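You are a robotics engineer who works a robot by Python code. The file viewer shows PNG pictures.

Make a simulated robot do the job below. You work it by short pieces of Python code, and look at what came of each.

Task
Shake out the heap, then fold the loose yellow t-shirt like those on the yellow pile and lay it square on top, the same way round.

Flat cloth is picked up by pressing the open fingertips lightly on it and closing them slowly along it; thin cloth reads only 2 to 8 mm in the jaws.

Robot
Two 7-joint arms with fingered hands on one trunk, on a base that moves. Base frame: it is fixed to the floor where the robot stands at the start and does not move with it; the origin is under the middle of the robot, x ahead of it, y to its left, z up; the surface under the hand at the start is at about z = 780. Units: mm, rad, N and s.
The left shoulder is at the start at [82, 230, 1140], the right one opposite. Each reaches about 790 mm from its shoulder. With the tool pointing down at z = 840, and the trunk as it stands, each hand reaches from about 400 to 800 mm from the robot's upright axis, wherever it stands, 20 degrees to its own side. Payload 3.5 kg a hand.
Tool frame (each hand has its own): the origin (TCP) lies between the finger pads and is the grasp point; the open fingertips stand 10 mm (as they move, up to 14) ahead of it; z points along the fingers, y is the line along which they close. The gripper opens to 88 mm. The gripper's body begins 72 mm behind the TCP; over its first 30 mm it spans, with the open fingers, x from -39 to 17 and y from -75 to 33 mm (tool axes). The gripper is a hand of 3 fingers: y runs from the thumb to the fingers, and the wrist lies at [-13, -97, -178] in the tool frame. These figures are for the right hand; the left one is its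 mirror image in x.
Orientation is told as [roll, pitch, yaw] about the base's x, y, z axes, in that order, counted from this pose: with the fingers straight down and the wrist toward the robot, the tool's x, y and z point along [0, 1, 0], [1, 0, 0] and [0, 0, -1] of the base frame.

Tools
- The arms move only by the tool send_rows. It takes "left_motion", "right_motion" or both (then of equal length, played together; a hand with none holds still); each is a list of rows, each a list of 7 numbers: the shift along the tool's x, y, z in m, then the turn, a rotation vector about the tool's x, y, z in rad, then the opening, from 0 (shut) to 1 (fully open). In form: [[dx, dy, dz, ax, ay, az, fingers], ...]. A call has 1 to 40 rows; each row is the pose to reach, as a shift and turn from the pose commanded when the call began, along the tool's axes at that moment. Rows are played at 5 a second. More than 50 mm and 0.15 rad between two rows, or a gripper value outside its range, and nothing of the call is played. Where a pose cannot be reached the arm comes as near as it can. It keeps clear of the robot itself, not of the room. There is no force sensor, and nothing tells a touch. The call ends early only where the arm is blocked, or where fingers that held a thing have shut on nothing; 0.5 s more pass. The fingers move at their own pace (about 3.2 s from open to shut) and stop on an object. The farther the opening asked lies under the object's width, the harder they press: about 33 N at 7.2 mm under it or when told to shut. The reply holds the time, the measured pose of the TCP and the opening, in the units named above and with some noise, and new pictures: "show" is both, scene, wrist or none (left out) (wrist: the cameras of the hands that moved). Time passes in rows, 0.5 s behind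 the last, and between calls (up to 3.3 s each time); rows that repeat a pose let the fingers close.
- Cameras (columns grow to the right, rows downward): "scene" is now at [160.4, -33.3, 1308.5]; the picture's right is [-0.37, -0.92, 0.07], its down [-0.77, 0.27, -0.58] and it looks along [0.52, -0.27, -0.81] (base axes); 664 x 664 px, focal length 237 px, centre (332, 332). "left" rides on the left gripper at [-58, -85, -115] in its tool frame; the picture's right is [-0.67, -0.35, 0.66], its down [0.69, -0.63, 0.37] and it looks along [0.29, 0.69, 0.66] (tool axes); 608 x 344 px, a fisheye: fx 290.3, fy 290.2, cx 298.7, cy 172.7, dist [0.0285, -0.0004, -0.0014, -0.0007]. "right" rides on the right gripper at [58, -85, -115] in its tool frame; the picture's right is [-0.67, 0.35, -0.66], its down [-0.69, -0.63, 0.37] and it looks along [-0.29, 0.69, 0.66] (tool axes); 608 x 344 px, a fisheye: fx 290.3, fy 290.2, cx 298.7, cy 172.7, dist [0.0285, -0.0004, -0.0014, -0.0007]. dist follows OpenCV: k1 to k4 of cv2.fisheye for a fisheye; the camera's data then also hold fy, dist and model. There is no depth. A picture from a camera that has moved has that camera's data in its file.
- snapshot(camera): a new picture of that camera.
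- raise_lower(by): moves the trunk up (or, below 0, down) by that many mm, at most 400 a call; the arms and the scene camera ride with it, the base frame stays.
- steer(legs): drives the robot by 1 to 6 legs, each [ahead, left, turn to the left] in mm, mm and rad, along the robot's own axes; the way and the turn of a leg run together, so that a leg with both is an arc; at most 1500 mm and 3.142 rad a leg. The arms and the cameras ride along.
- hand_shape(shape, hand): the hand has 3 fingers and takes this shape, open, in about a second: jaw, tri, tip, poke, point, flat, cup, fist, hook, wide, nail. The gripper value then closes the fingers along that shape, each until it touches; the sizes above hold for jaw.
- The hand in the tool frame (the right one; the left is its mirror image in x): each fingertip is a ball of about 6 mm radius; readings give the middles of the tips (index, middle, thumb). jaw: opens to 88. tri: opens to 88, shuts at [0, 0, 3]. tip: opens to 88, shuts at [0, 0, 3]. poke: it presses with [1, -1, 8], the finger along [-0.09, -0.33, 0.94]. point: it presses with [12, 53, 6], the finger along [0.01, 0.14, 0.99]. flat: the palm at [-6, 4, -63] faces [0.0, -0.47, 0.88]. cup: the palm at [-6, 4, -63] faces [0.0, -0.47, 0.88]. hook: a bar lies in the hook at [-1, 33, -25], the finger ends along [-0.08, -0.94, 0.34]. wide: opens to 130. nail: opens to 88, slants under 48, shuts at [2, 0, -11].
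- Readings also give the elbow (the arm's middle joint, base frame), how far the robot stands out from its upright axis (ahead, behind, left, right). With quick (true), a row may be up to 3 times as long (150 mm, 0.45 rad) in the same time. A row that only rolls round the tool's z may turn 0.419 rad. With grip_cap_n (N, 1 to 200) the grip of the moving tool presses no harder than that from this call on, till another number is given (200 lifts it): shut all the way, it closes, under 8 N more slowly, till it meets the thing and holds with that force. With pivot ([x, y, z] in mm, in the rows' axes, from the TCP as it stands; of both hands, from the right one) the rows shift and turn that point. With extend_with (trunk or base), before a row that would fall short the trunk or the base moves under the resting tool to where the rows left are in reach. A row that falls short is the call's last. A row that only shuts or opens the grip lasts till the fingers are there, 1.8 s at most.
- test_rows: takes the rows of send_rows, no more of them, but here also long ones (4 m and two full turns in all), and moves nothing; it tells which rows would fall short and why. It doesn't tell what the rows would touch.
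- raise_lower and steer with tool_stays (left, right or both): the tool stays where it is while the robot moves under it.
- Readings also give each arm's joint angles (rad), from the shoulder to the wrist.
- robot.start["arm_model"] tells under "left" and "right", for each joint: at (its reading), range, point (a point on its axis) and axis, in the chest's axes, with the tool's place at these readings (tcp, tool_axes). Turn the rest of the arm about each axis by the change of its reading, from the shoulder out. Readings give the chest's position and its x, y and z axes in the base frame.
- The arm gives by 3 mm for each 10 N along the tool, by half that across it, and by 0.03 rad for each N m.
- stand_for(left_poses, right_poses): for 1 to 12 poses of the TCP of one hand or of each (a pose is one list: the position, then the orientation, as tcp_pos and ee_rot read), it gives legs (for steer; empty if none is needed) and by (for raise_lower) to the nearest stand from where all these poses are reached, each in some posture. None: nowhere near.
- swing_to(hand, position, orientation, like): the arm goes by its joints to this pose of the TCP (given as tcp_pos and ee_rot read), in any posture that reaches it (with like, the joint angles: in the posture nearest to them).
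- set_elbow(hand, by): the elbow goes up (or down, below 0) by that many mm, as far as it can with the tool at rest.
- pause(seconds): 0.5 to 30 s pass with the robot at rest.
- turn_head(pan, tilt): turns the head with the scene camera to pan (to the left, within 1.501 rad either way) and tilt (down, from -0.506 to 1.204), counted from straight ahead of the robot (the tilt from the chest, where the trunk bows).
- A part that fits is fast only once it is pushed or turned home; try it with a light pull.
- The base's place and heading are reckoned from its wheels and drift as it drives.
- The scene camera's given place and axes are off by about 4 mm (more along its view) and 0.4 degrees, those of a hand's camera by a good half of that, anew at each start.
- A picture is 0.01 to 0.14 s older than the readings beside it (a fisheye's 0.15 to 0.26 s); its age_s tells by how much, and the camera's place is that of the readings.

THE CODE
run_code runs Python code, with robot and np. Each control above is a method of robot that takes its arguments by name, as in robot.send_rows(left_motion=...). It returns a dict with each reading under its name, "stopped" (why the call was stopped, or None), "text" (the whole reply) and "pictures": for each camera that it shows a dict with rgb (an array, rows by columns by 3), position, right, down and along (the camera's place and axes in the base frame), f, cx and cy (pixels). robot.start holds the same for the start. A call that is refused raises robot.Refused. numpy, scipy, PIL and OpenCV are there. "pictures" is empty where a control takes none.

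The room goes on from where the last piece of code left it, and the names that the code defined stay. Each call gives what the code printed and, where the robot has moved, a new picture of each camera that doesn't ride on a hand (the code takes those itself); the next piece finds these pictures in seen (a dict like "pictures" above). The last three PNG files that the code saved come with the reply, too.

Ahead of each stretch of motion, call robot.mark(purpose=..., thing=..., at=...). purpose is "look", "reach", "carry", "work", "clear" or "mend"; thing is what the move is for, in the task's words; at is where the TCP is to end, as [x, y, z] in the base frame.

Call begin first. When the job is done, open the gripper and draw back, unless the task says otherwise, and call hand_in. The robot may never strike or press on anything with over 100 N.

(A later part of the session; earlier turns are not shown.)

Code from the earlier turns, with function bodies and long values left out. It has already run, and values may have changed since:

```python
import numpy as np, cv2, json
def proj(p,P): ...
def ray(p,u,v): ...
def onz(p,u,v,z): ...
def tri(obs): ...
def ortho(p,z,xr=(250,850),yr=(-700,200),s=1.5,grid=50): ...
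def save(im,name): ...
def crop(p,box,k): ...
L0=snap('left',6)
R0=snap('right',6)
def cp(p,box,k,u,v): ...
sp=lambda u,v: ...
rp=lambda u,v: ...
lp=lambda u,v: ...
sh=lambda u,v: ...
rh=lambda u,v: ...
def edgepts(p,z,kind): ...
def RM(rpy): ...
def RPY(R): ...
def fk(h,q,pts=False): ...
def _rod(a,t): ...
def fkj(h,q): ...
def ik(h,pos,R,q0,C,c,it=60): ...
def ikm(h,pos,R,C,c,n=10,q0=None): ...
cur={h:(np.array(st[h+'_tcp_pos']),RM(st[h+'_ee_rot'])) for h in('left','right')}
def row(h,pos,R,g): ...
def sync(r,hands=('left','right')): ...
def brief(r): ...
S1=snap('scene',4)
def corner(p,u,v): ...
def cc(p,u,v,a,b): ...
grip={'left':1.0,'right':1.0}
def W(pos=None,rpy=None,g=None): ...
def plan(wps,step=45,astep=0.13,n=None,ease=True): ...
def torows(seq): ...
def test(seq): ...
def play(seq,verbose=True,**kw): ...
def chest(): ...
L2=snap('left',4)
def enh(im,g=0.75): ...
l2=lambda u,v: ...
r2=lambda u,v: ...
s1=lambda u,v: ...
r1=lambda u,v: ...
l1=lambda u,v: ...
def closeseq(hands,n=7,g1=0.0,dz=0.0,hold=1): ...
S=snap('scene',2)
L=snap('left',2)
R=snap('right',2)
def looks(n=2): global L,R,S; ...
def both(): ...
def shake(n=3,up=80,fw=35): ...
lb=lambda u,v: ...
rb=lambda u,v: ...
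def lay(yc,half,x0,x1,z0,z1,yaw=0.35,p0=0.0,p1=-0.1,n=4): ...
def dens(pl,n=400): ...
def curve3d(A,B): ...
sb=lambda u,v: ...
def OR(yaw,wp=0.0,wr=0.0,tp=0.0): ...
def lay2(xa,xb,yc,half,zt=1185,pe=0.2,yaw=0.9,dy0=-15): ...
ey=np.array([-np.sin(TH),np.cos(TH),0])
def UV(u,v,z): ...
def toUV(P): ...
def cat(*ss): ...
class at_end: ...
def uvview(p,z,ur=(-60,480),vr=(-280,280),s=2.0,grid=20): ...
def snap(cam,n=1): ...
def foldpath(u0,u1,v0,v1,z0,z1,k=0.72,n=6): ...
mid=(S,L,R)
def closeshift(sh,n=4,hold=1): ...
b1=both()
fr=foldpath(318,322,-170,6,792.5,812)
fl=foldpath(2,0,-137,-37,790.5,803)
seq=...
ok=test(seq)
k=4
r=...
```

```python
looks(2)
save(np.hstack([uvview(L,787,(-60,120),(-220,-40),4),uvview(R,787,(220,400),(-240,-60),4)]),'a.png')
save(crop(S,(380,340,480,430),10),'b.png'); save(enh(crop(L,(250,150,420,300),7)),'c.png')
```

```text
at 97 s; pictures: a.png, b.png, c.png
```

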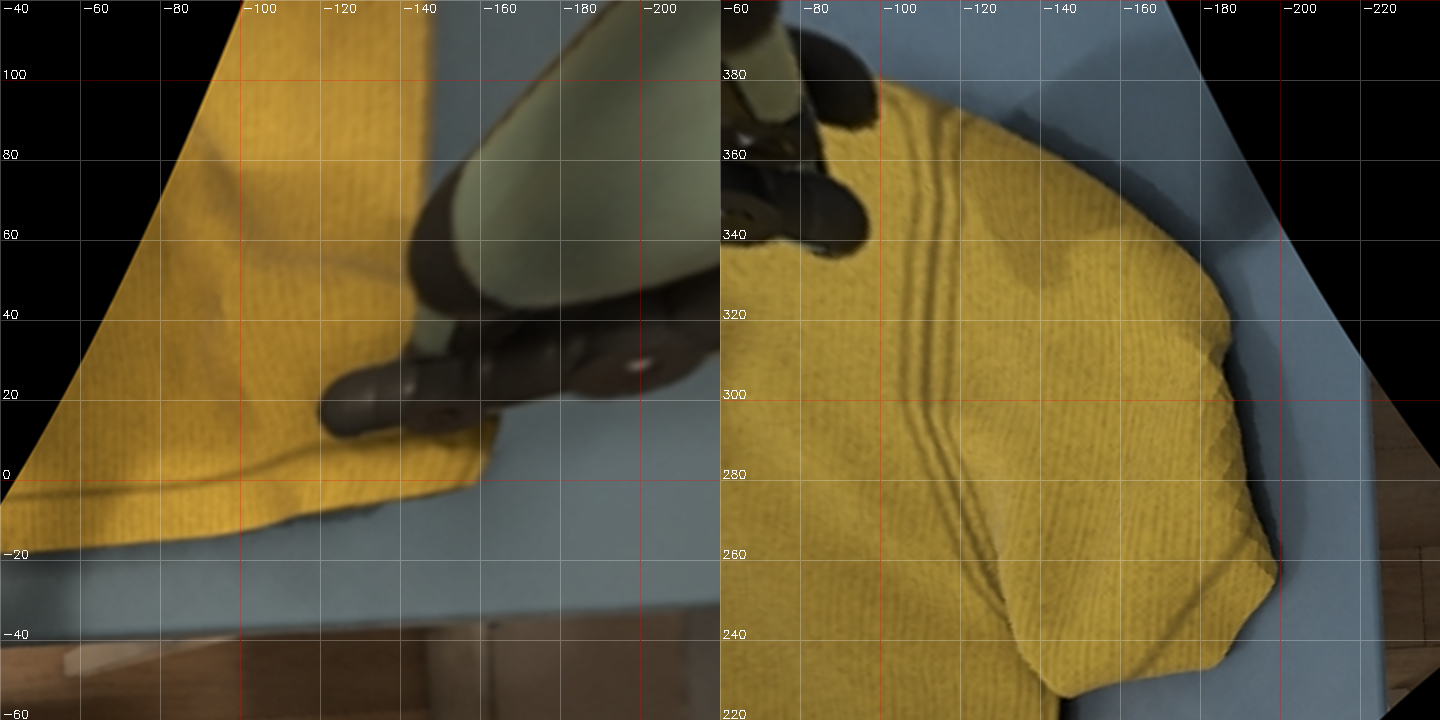

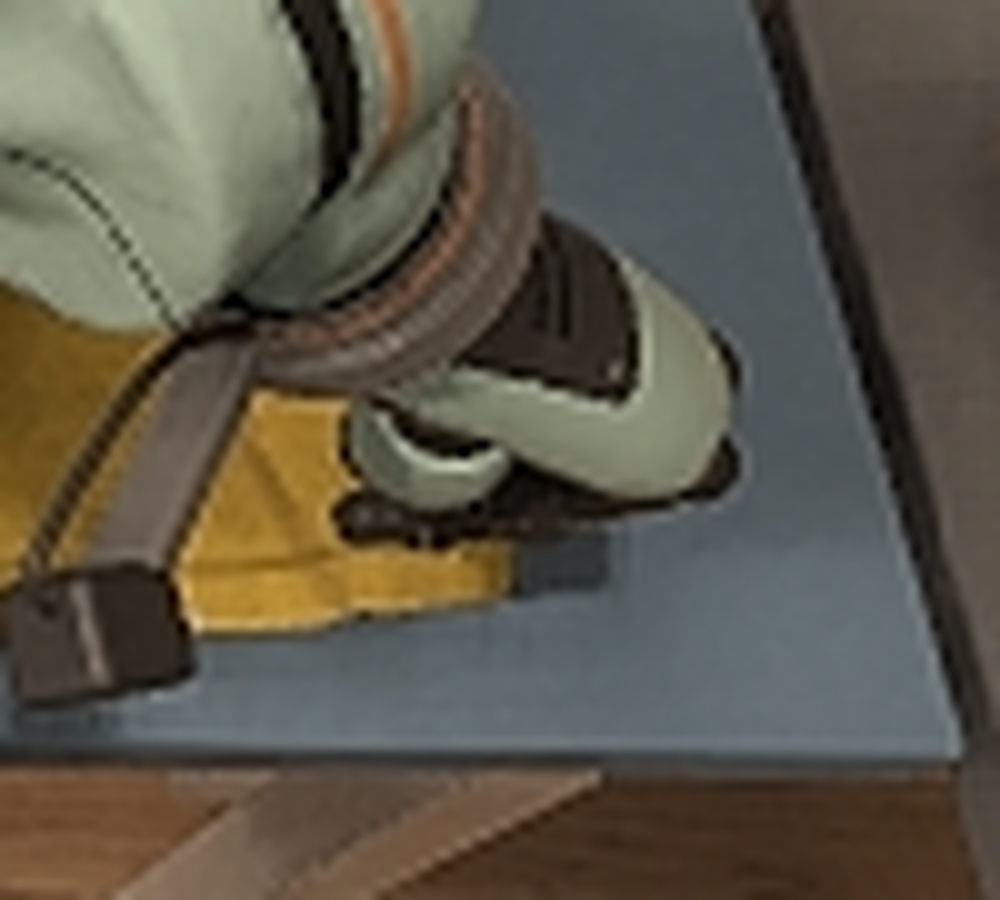

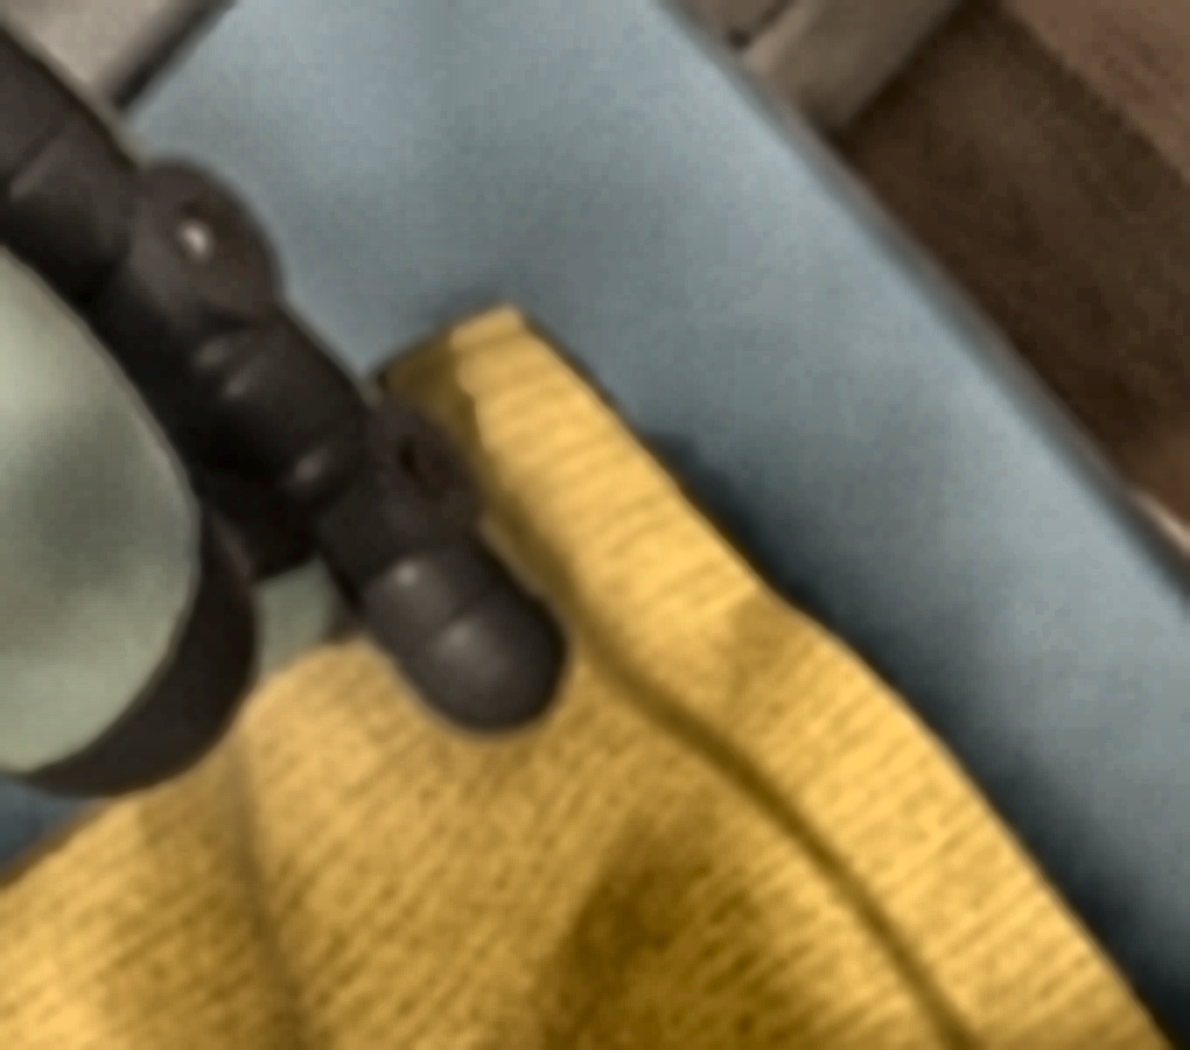

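```python
robot.mark(purpose='mend',thing='the t-shirt (right sleeve and right hem corner, missed pinch)',at=[float(x) for x in UV(315,-181,791)])
seq=plan({'left':[W(UV(10,-144,820),OR(-1.57),0.32),W(UV(10,-148,806)),W(UV(10,-148,790.3))],'right':[W(UV(316,-175,830),OR(1.6,-0.05),0.32),W(UV(315,-181,810)),W(UV(315,-181,791.3))]},step=12)
if test(seq): r=play(seq); print(r['left_fingertips'],r['right_fingertips'])
looks(1); b1=both(); save(b1,'a.png')
```

```text
TEST 8 rows: every row is in reach
left fingertips at the last pose, as now bent (base frame): [[314.0, -626.0, 795.0], [325.0, -650.0, 784.0], [322.0, -646.0, 793.0]]
right fingertips at the last pose, as now bent (base frame): [[607.0, -708.0, 788.0], [623.0, -714.0, 793.0], [615.0, -703.0, 793.0]]
t 99.1 stopped None
left [314.7, -640.5, 791.4] [0.0, 0.002, -1.684] gap 27.0 elbow [392.0, -297.0, 1105.0] q [ 1.78  0.1  -1.76  1.59  1.36 -0.55  0.59]
right [614.7, -708.1, 792.9] [-0.051, -0.002, 1.49] gap 30.1 elbow [325.0, -812.0, 1024.0] q [ 1.17  0.81 -0.88  0.81  2.35 -1.54 -1.07]
left err [-0.85  0.68  1.1 ]
right err [-0.18  0.26  1.6 ]
[[-5.0, 19.8, 2.8], [8.3, 19.6, 3.7], [-0.3, -20.4, 3.6]] [[5.0, 19.1, 2.9], [-9.2, 20.3, 3.3], [-0.2, -20.9, 2.1]]
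at 99 s; pictures: scene, a.png
```

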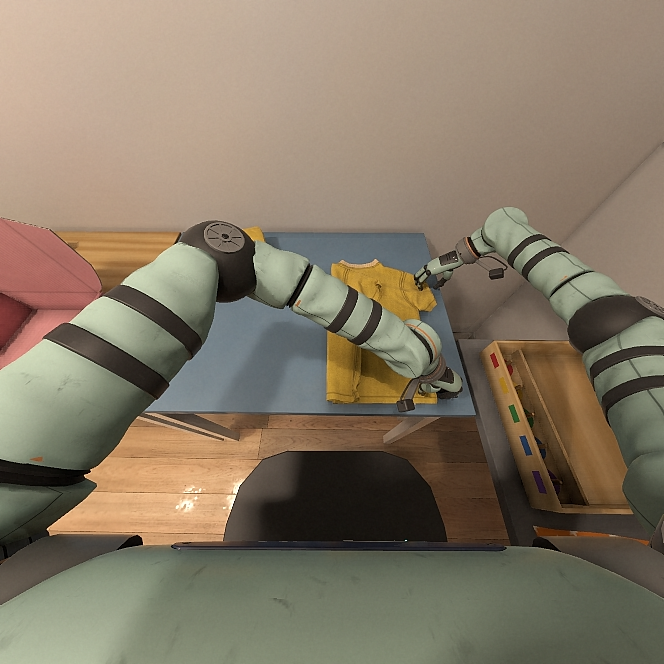

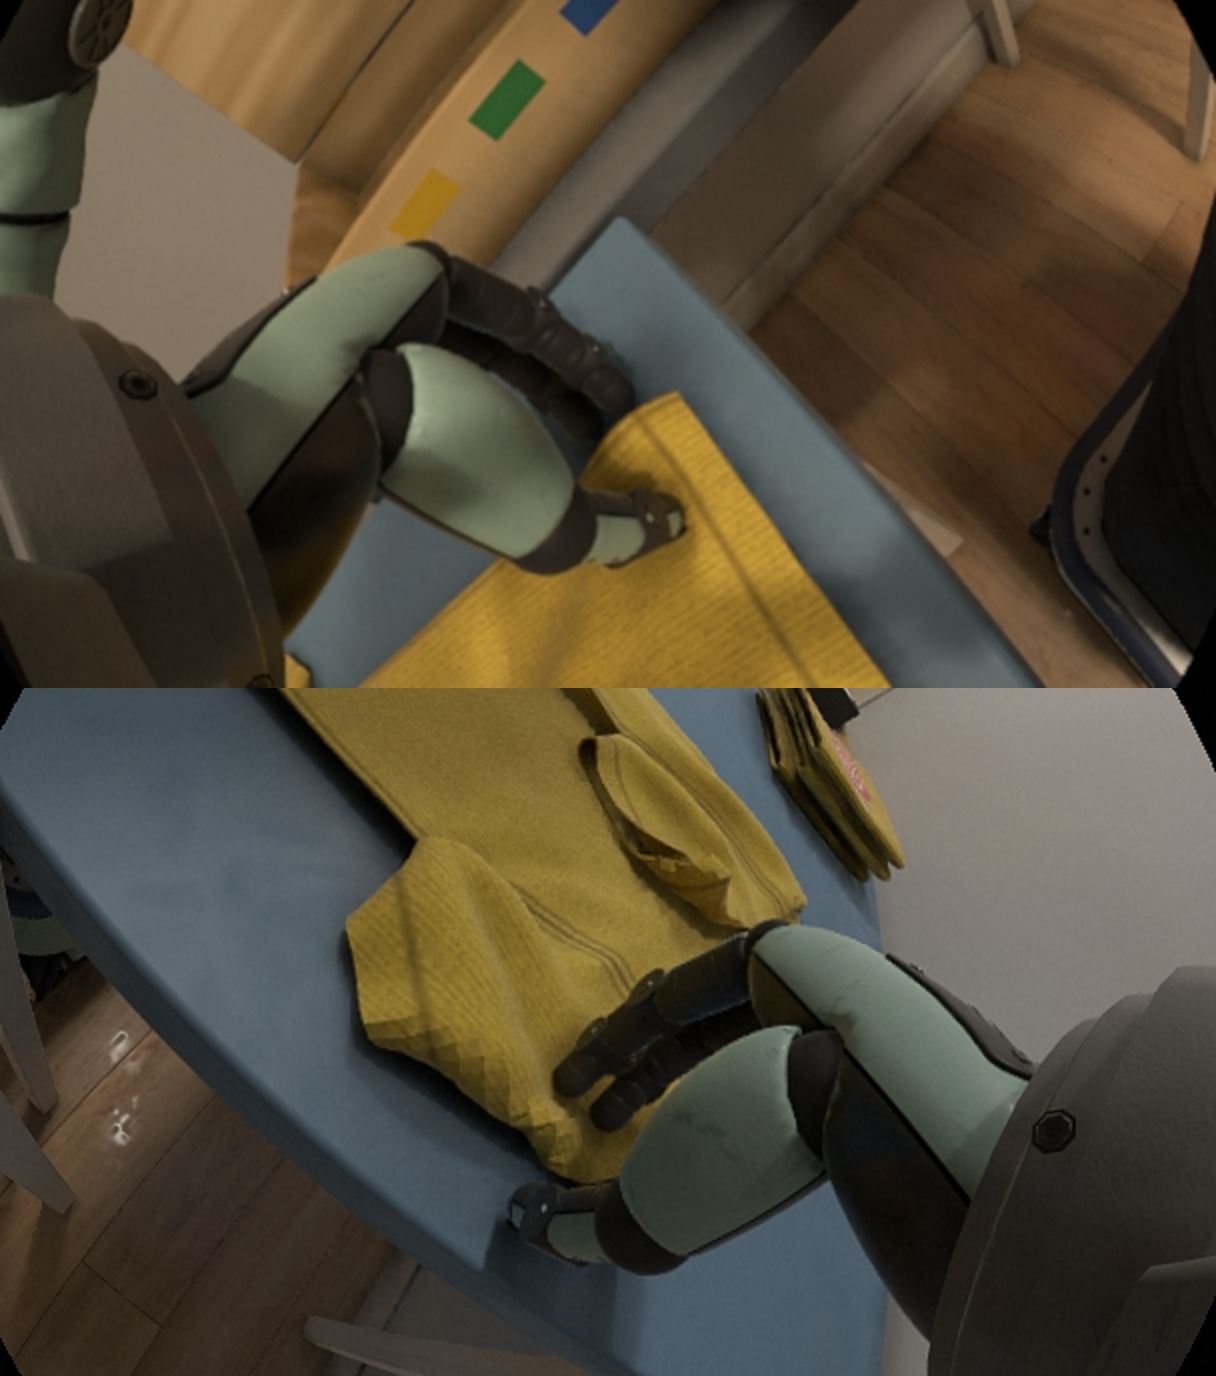

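```python
r=play(closeseq(['left','right'],n=5,hold=1)); print(r['left_fingertips'],r['right_fingertips'])
looks(2); save(both(),'a.png'); save(uvview(S,790,vr=(-220,140)),'b.png')
```

```text
t 101.4 stopped None
left [315.3, -640.7, 790.8] [0.0, 0.002, -1.684] gap 3.0 elbow [392.0, -297.0, 1104.0] q [ 1.78  0.1  -1.76  1.59  1.36 -0.56  0.59]
right [615.8, -708.1, 792.6] [-0.051, 0.0, 1.489] gap 4.9 elbow [325.0, -812.0, 1024.0] q [ 1.17  0.81 -0.88  0.81  2.35 -1.53 -1.07]
left err [-0.25  0.48  0.5 ]
right err [0.92 0.26 1.3 ]
[[-6.4, 6.8, 3.6], [10.6, 2.9, -0.2], [-2.0, -1.1, 0.2]] [[5.2, 7.2, 1.8], [-6.6, 6.1, 0.4], [-0.2, -0.1, -1.3]]
at 101 s; pictures: scene, a.png, b.png
```

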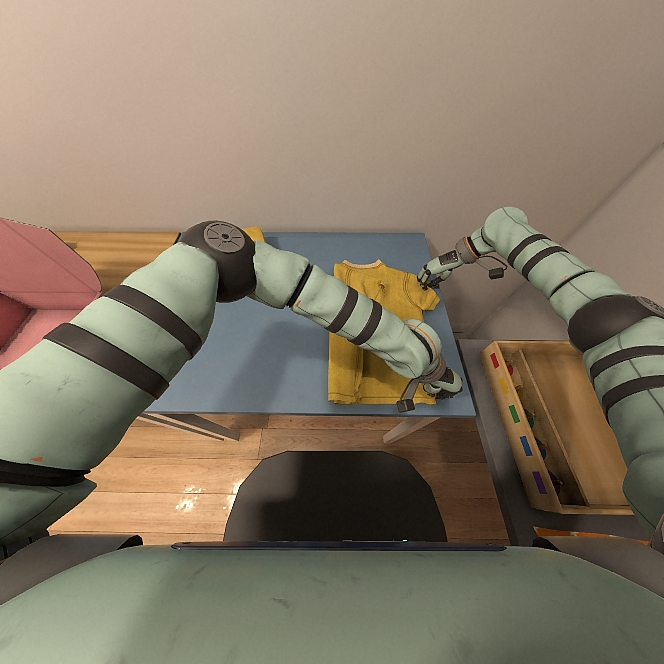

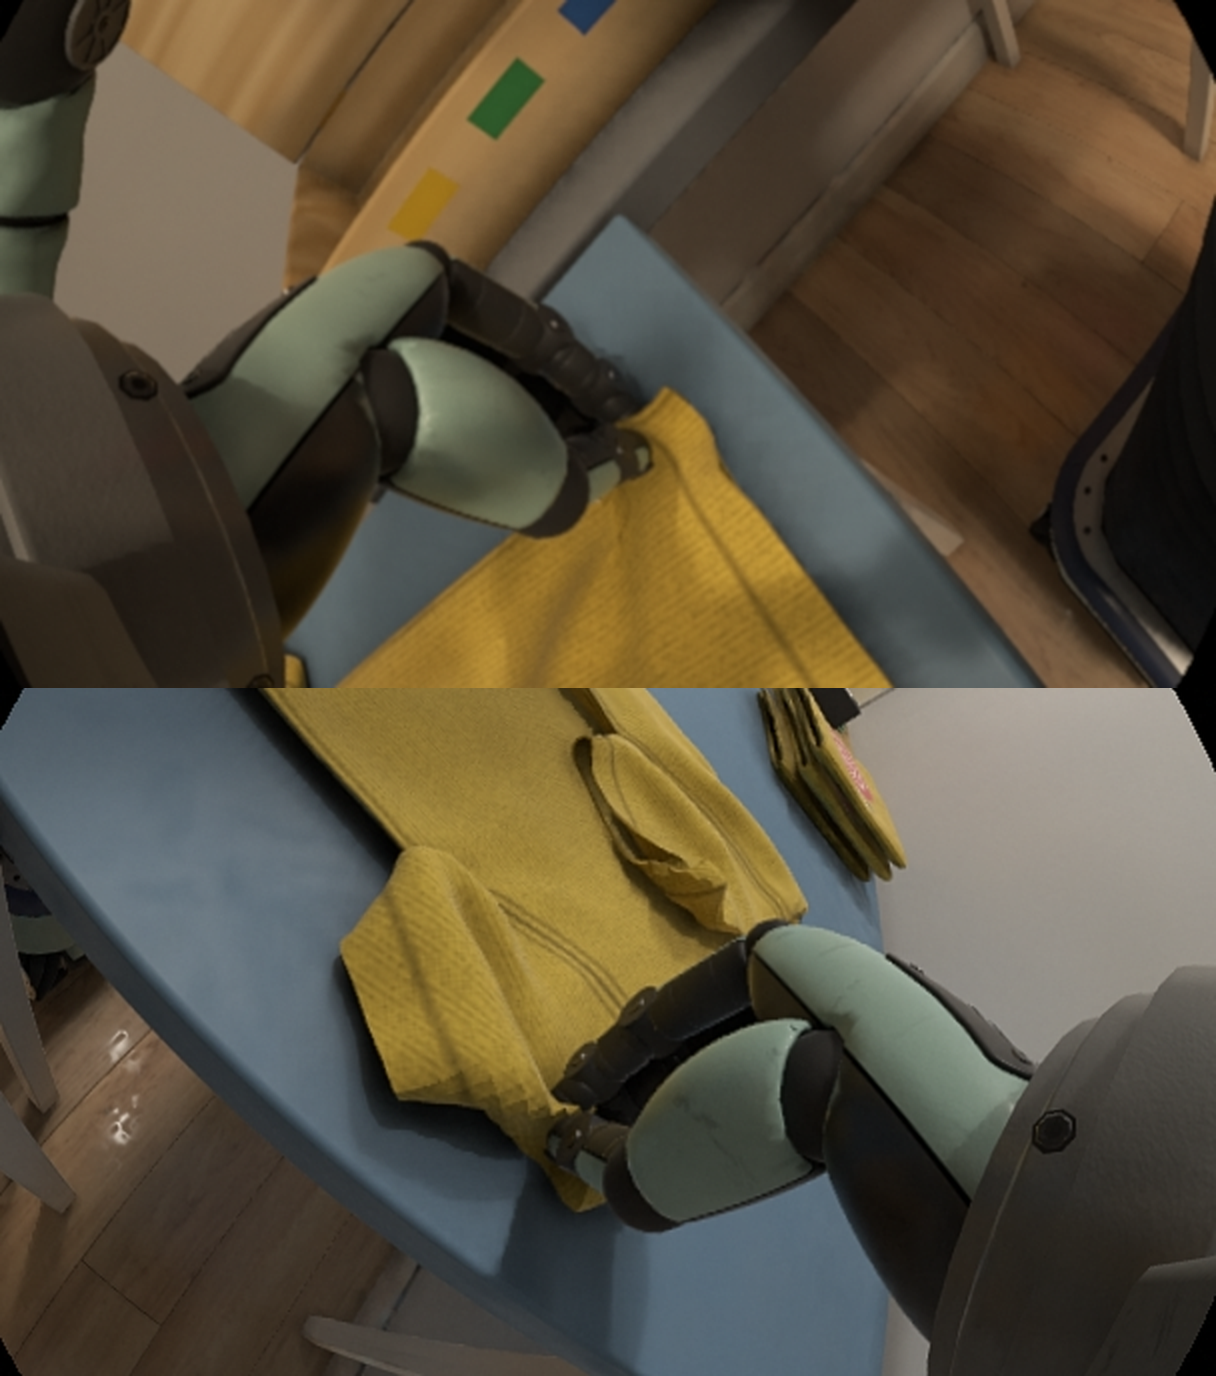

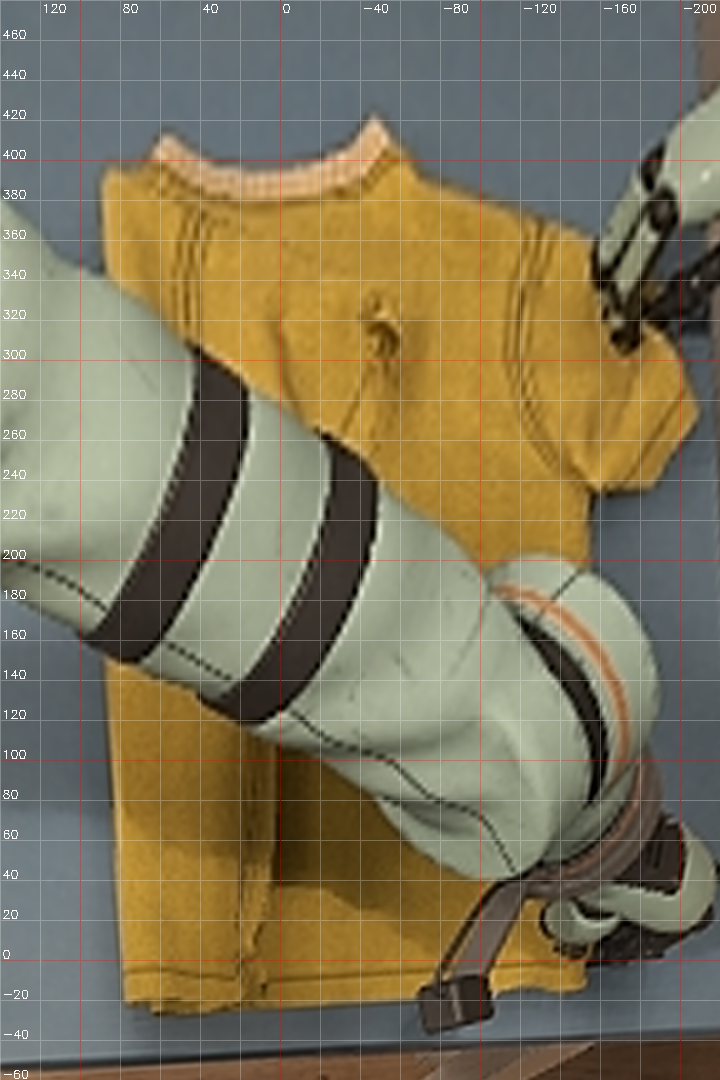

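```python
fr=foldpath(315,317,-181,-5,792,815,k=0.8); fl=foldpath(10,7,-148,-49,790.5,803,k=0.8)
seq=plan({'right':[W(p,OR(1.6-0.1*(i+1)/6,-0.05-0.2*min(1,(i+1)/4)),0) for i,p in enumerate(fr)],'left':[W(p,OR(-1.57,0.05*(i+1)/6),0) for i,p in enumerate(fl)]},step=20)
robot.mark(purpose='work',thing='the t-shirt (fold the right side in)',at=[float(x) for x in fr[-1]])
if test(seq): r=play(seq)
looks(3); save(both(),'a.png'); save(np.hstack([uvview(S,792,vr=(-140,140)),uvview(L,792,vr=(-140,140)),uvview(R,792,vr=(-140,140))]),'b.png')
```

```text
TEST 13 rows: every row is in reach
left fingertips at the last pose, as now bent (base frame): [[317.0, -549.0, 800.0], [335.0, -545.0, 803.0], [322.0, -541.0, 803.0]]
right fingertips at the last pose, as now bent (base frame): [[633.0, -525.0, 812.0], [645.0, -529.0, 815.0], [636.0, -534.0, 816.0]]
t 104.7 stopped None
left [323.7, -542.1, 802.8] [-0.051, -0.002, -1.684] gap 0.0 elbow [415.0, -202.0, 1118.0] q [ 1.74  0.43 -1.78  1.92  1.29 -0.54  0.59]
right [636.7, -533.6, 814.4] [-0.248, -0.019, 1.393] gap 3.3 elbow [343.0, -779.0, 1021.0] q [ 1.23  0.7  -1.02  1.22  1.86 -1.02 -0.68]
right err [-0.01  0.11 -0.6 ]
left err [-0.03  0.38 -0.2 ]
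at 105 s; pictures: scene, a.png, b.png
```

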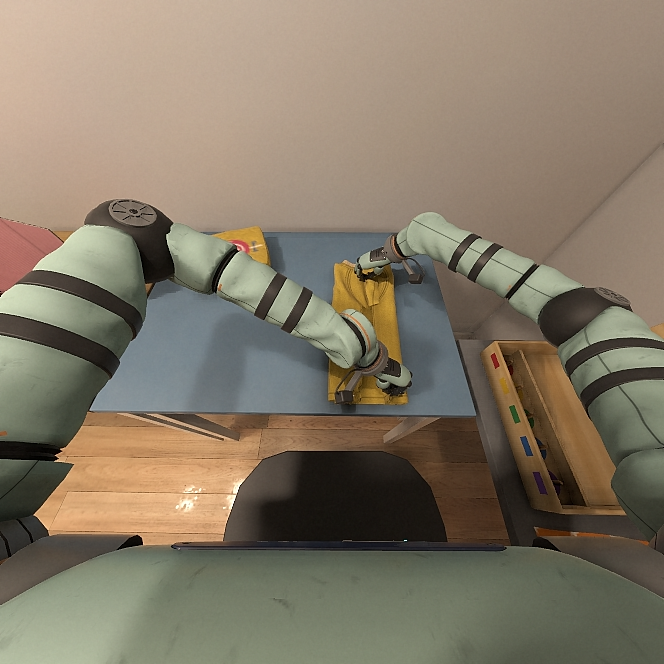

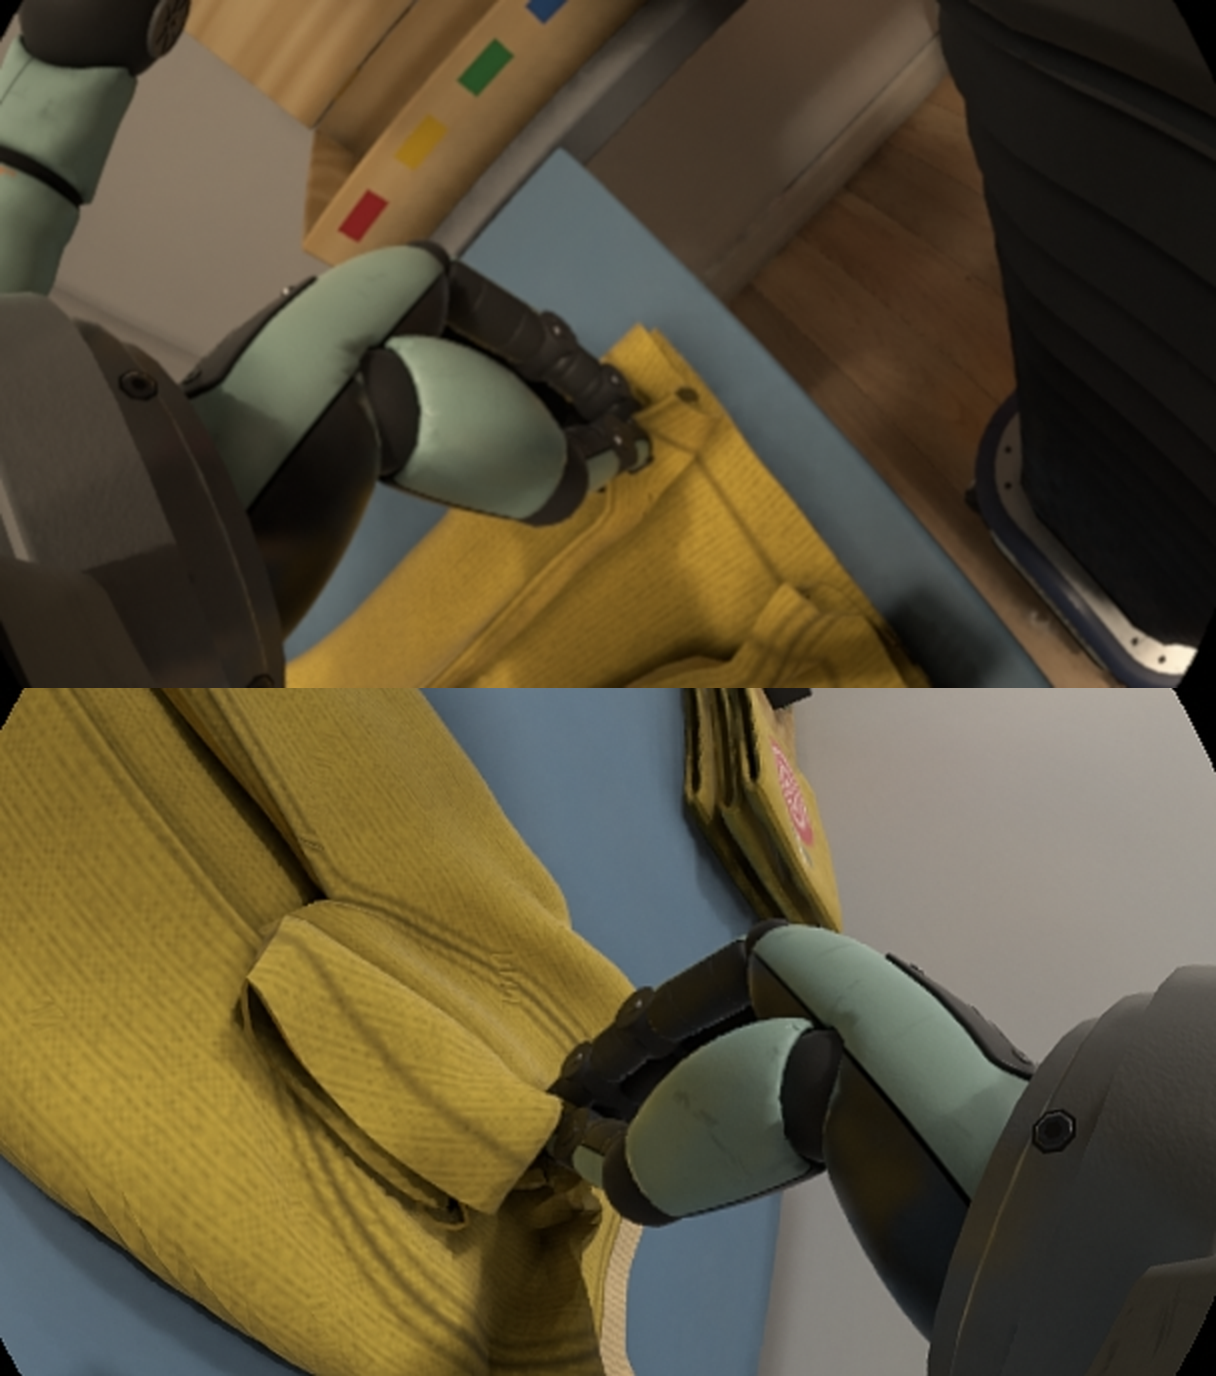

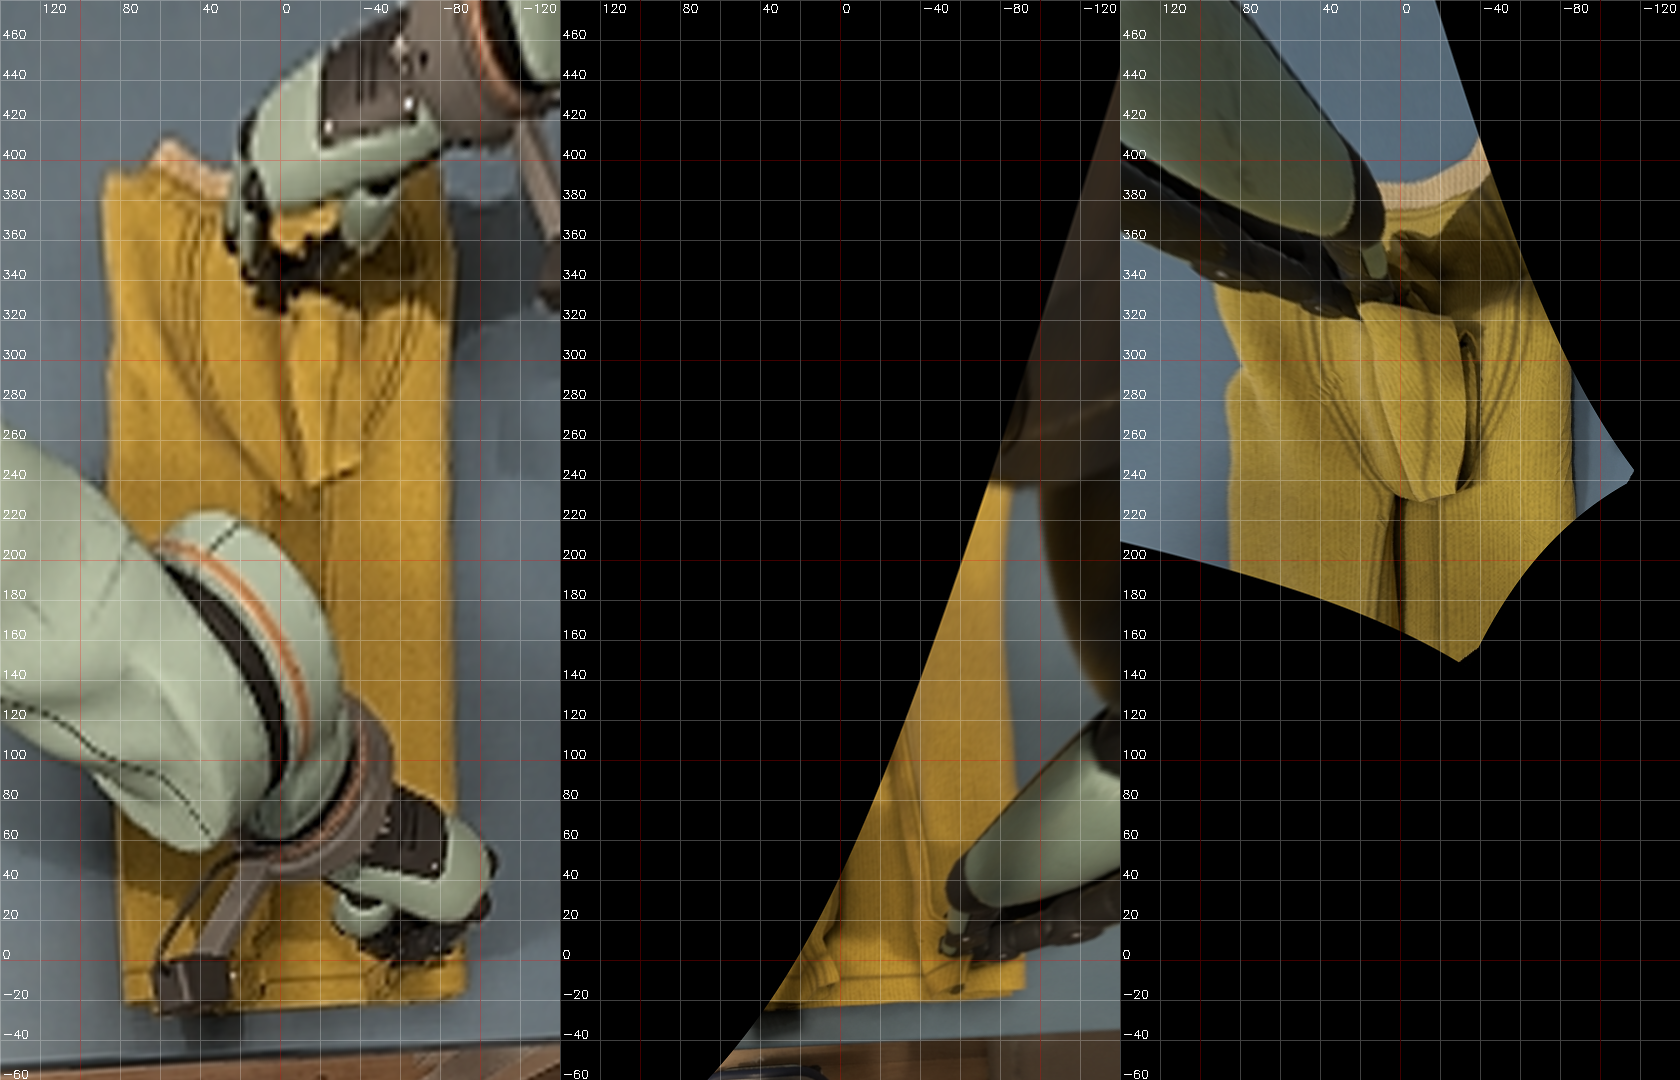

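```python
seq=plan({'right':[W(UV(317,12,811))],'left':[W(UV(6,-29,801))]},step=8)
if test(seq): r=play(seq)
looks(3); save(both(),'a.png'); save(np.hstack([uvview(S,792,vr=(-140,140)),uvview(L,792,vr=(-140,140)),uvview(R,792,vr=(-140,140))]),'b.png')
```

```text
TEST 3 rows: every row is in reach
left fingertips at the last pose, as now bent (base frame): [[318.0, -529.0, 797.0], [334.0, -524.0, 800.0], [323.0, -522.0, 801.0]]
right fingertips at the last pose, as now bent (base frame): [[635.0, -509.0, 806.0], [646.0, -513.0, 810.0], [637.0, -517.0, 811.0]]
t 105.9 stopped None
left [325.2, -522.1, 801.0] [-0.051, -0.002, -1.684] gap 0.0 elbow [415.0, -182.0, 1117.0] q [ 1.72  0.49 -1.79  1.97  1.25 -0.54  0.58]
right [638.8, -516.7, 810.6] [-0.246, -0.019, 1.393] gap 3.3 elbow [348.0, -767.0, 1019.0] q [ 1.25  0.66 -1.03  1.19  1.84 -1.01 -0.66]
right err [ 0.17  0.12 -0.4 ]
left err [0.21 0.39 0.  ]
at 106 s; pictures: scene, a.png, b.png
```

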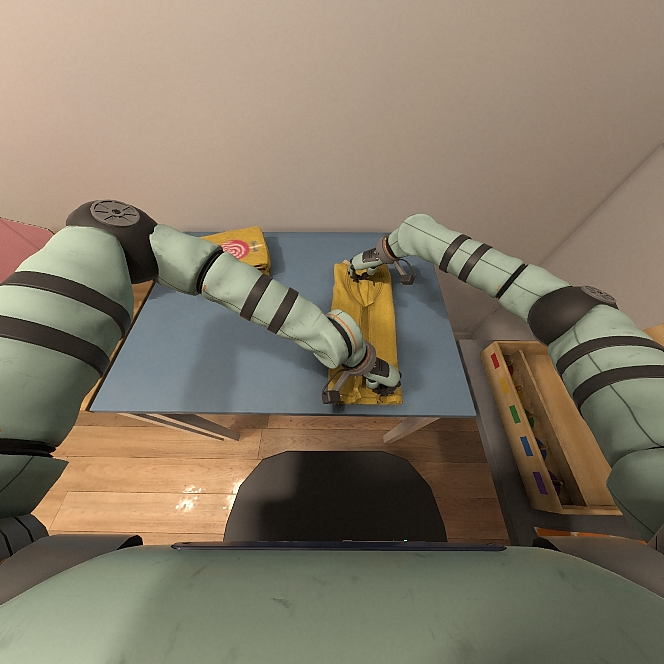

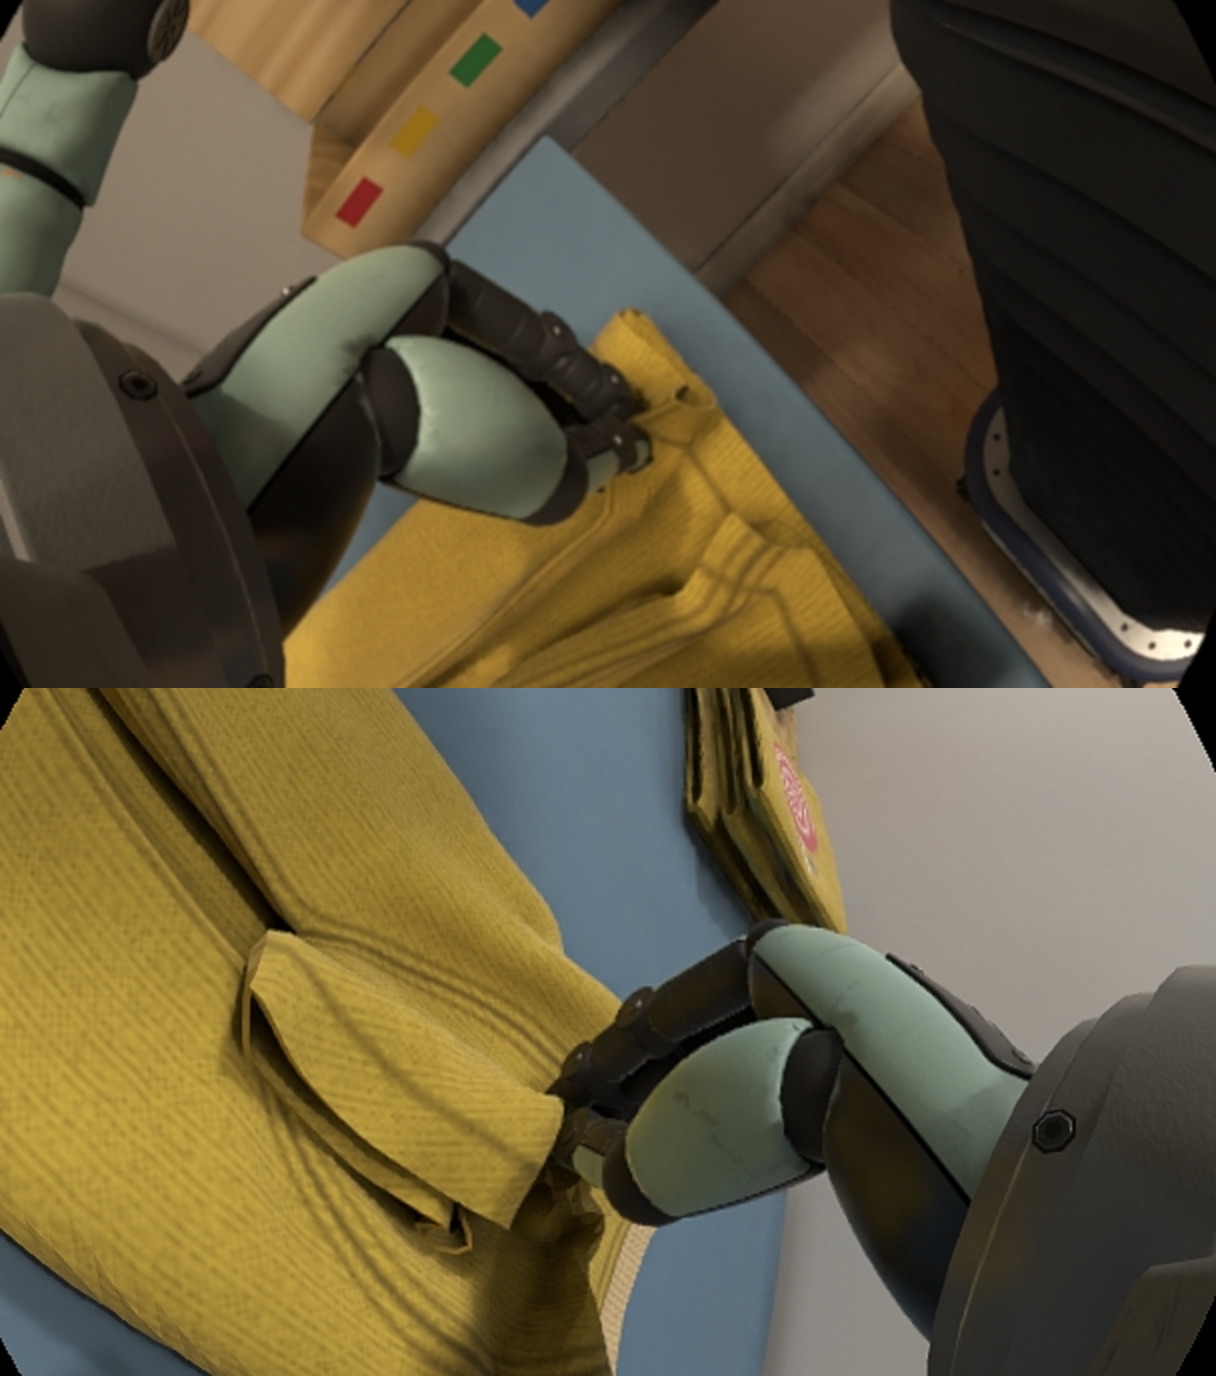

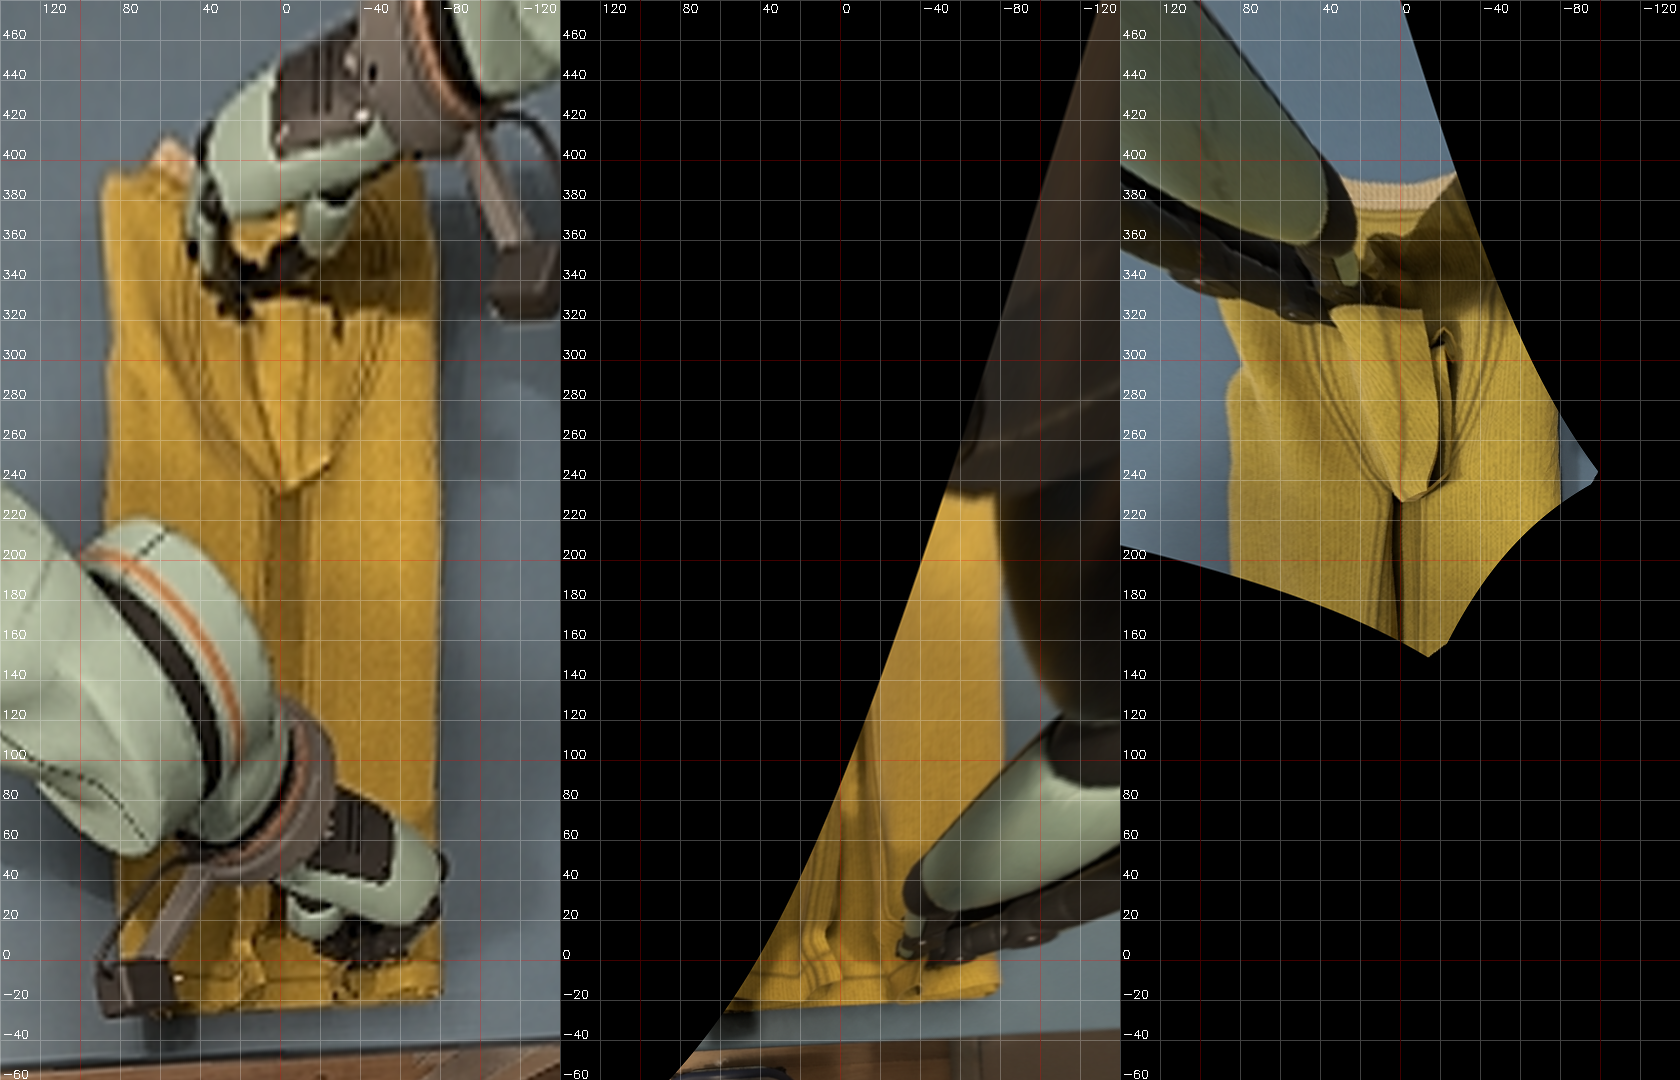

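```python
save(np.hstack([ortho(p,846,(590,870),(-300,10),1.7,20) for p in (L0,S1,R0)]),'a.png')
save(enh(crop(L2,(210,85,330,240),7)),'b.png')
save(enh(crop(R,(320,0,440,135),8)),'c.png')
```

```text
at 106 s; pictures: a.png, b.png, c.png
```

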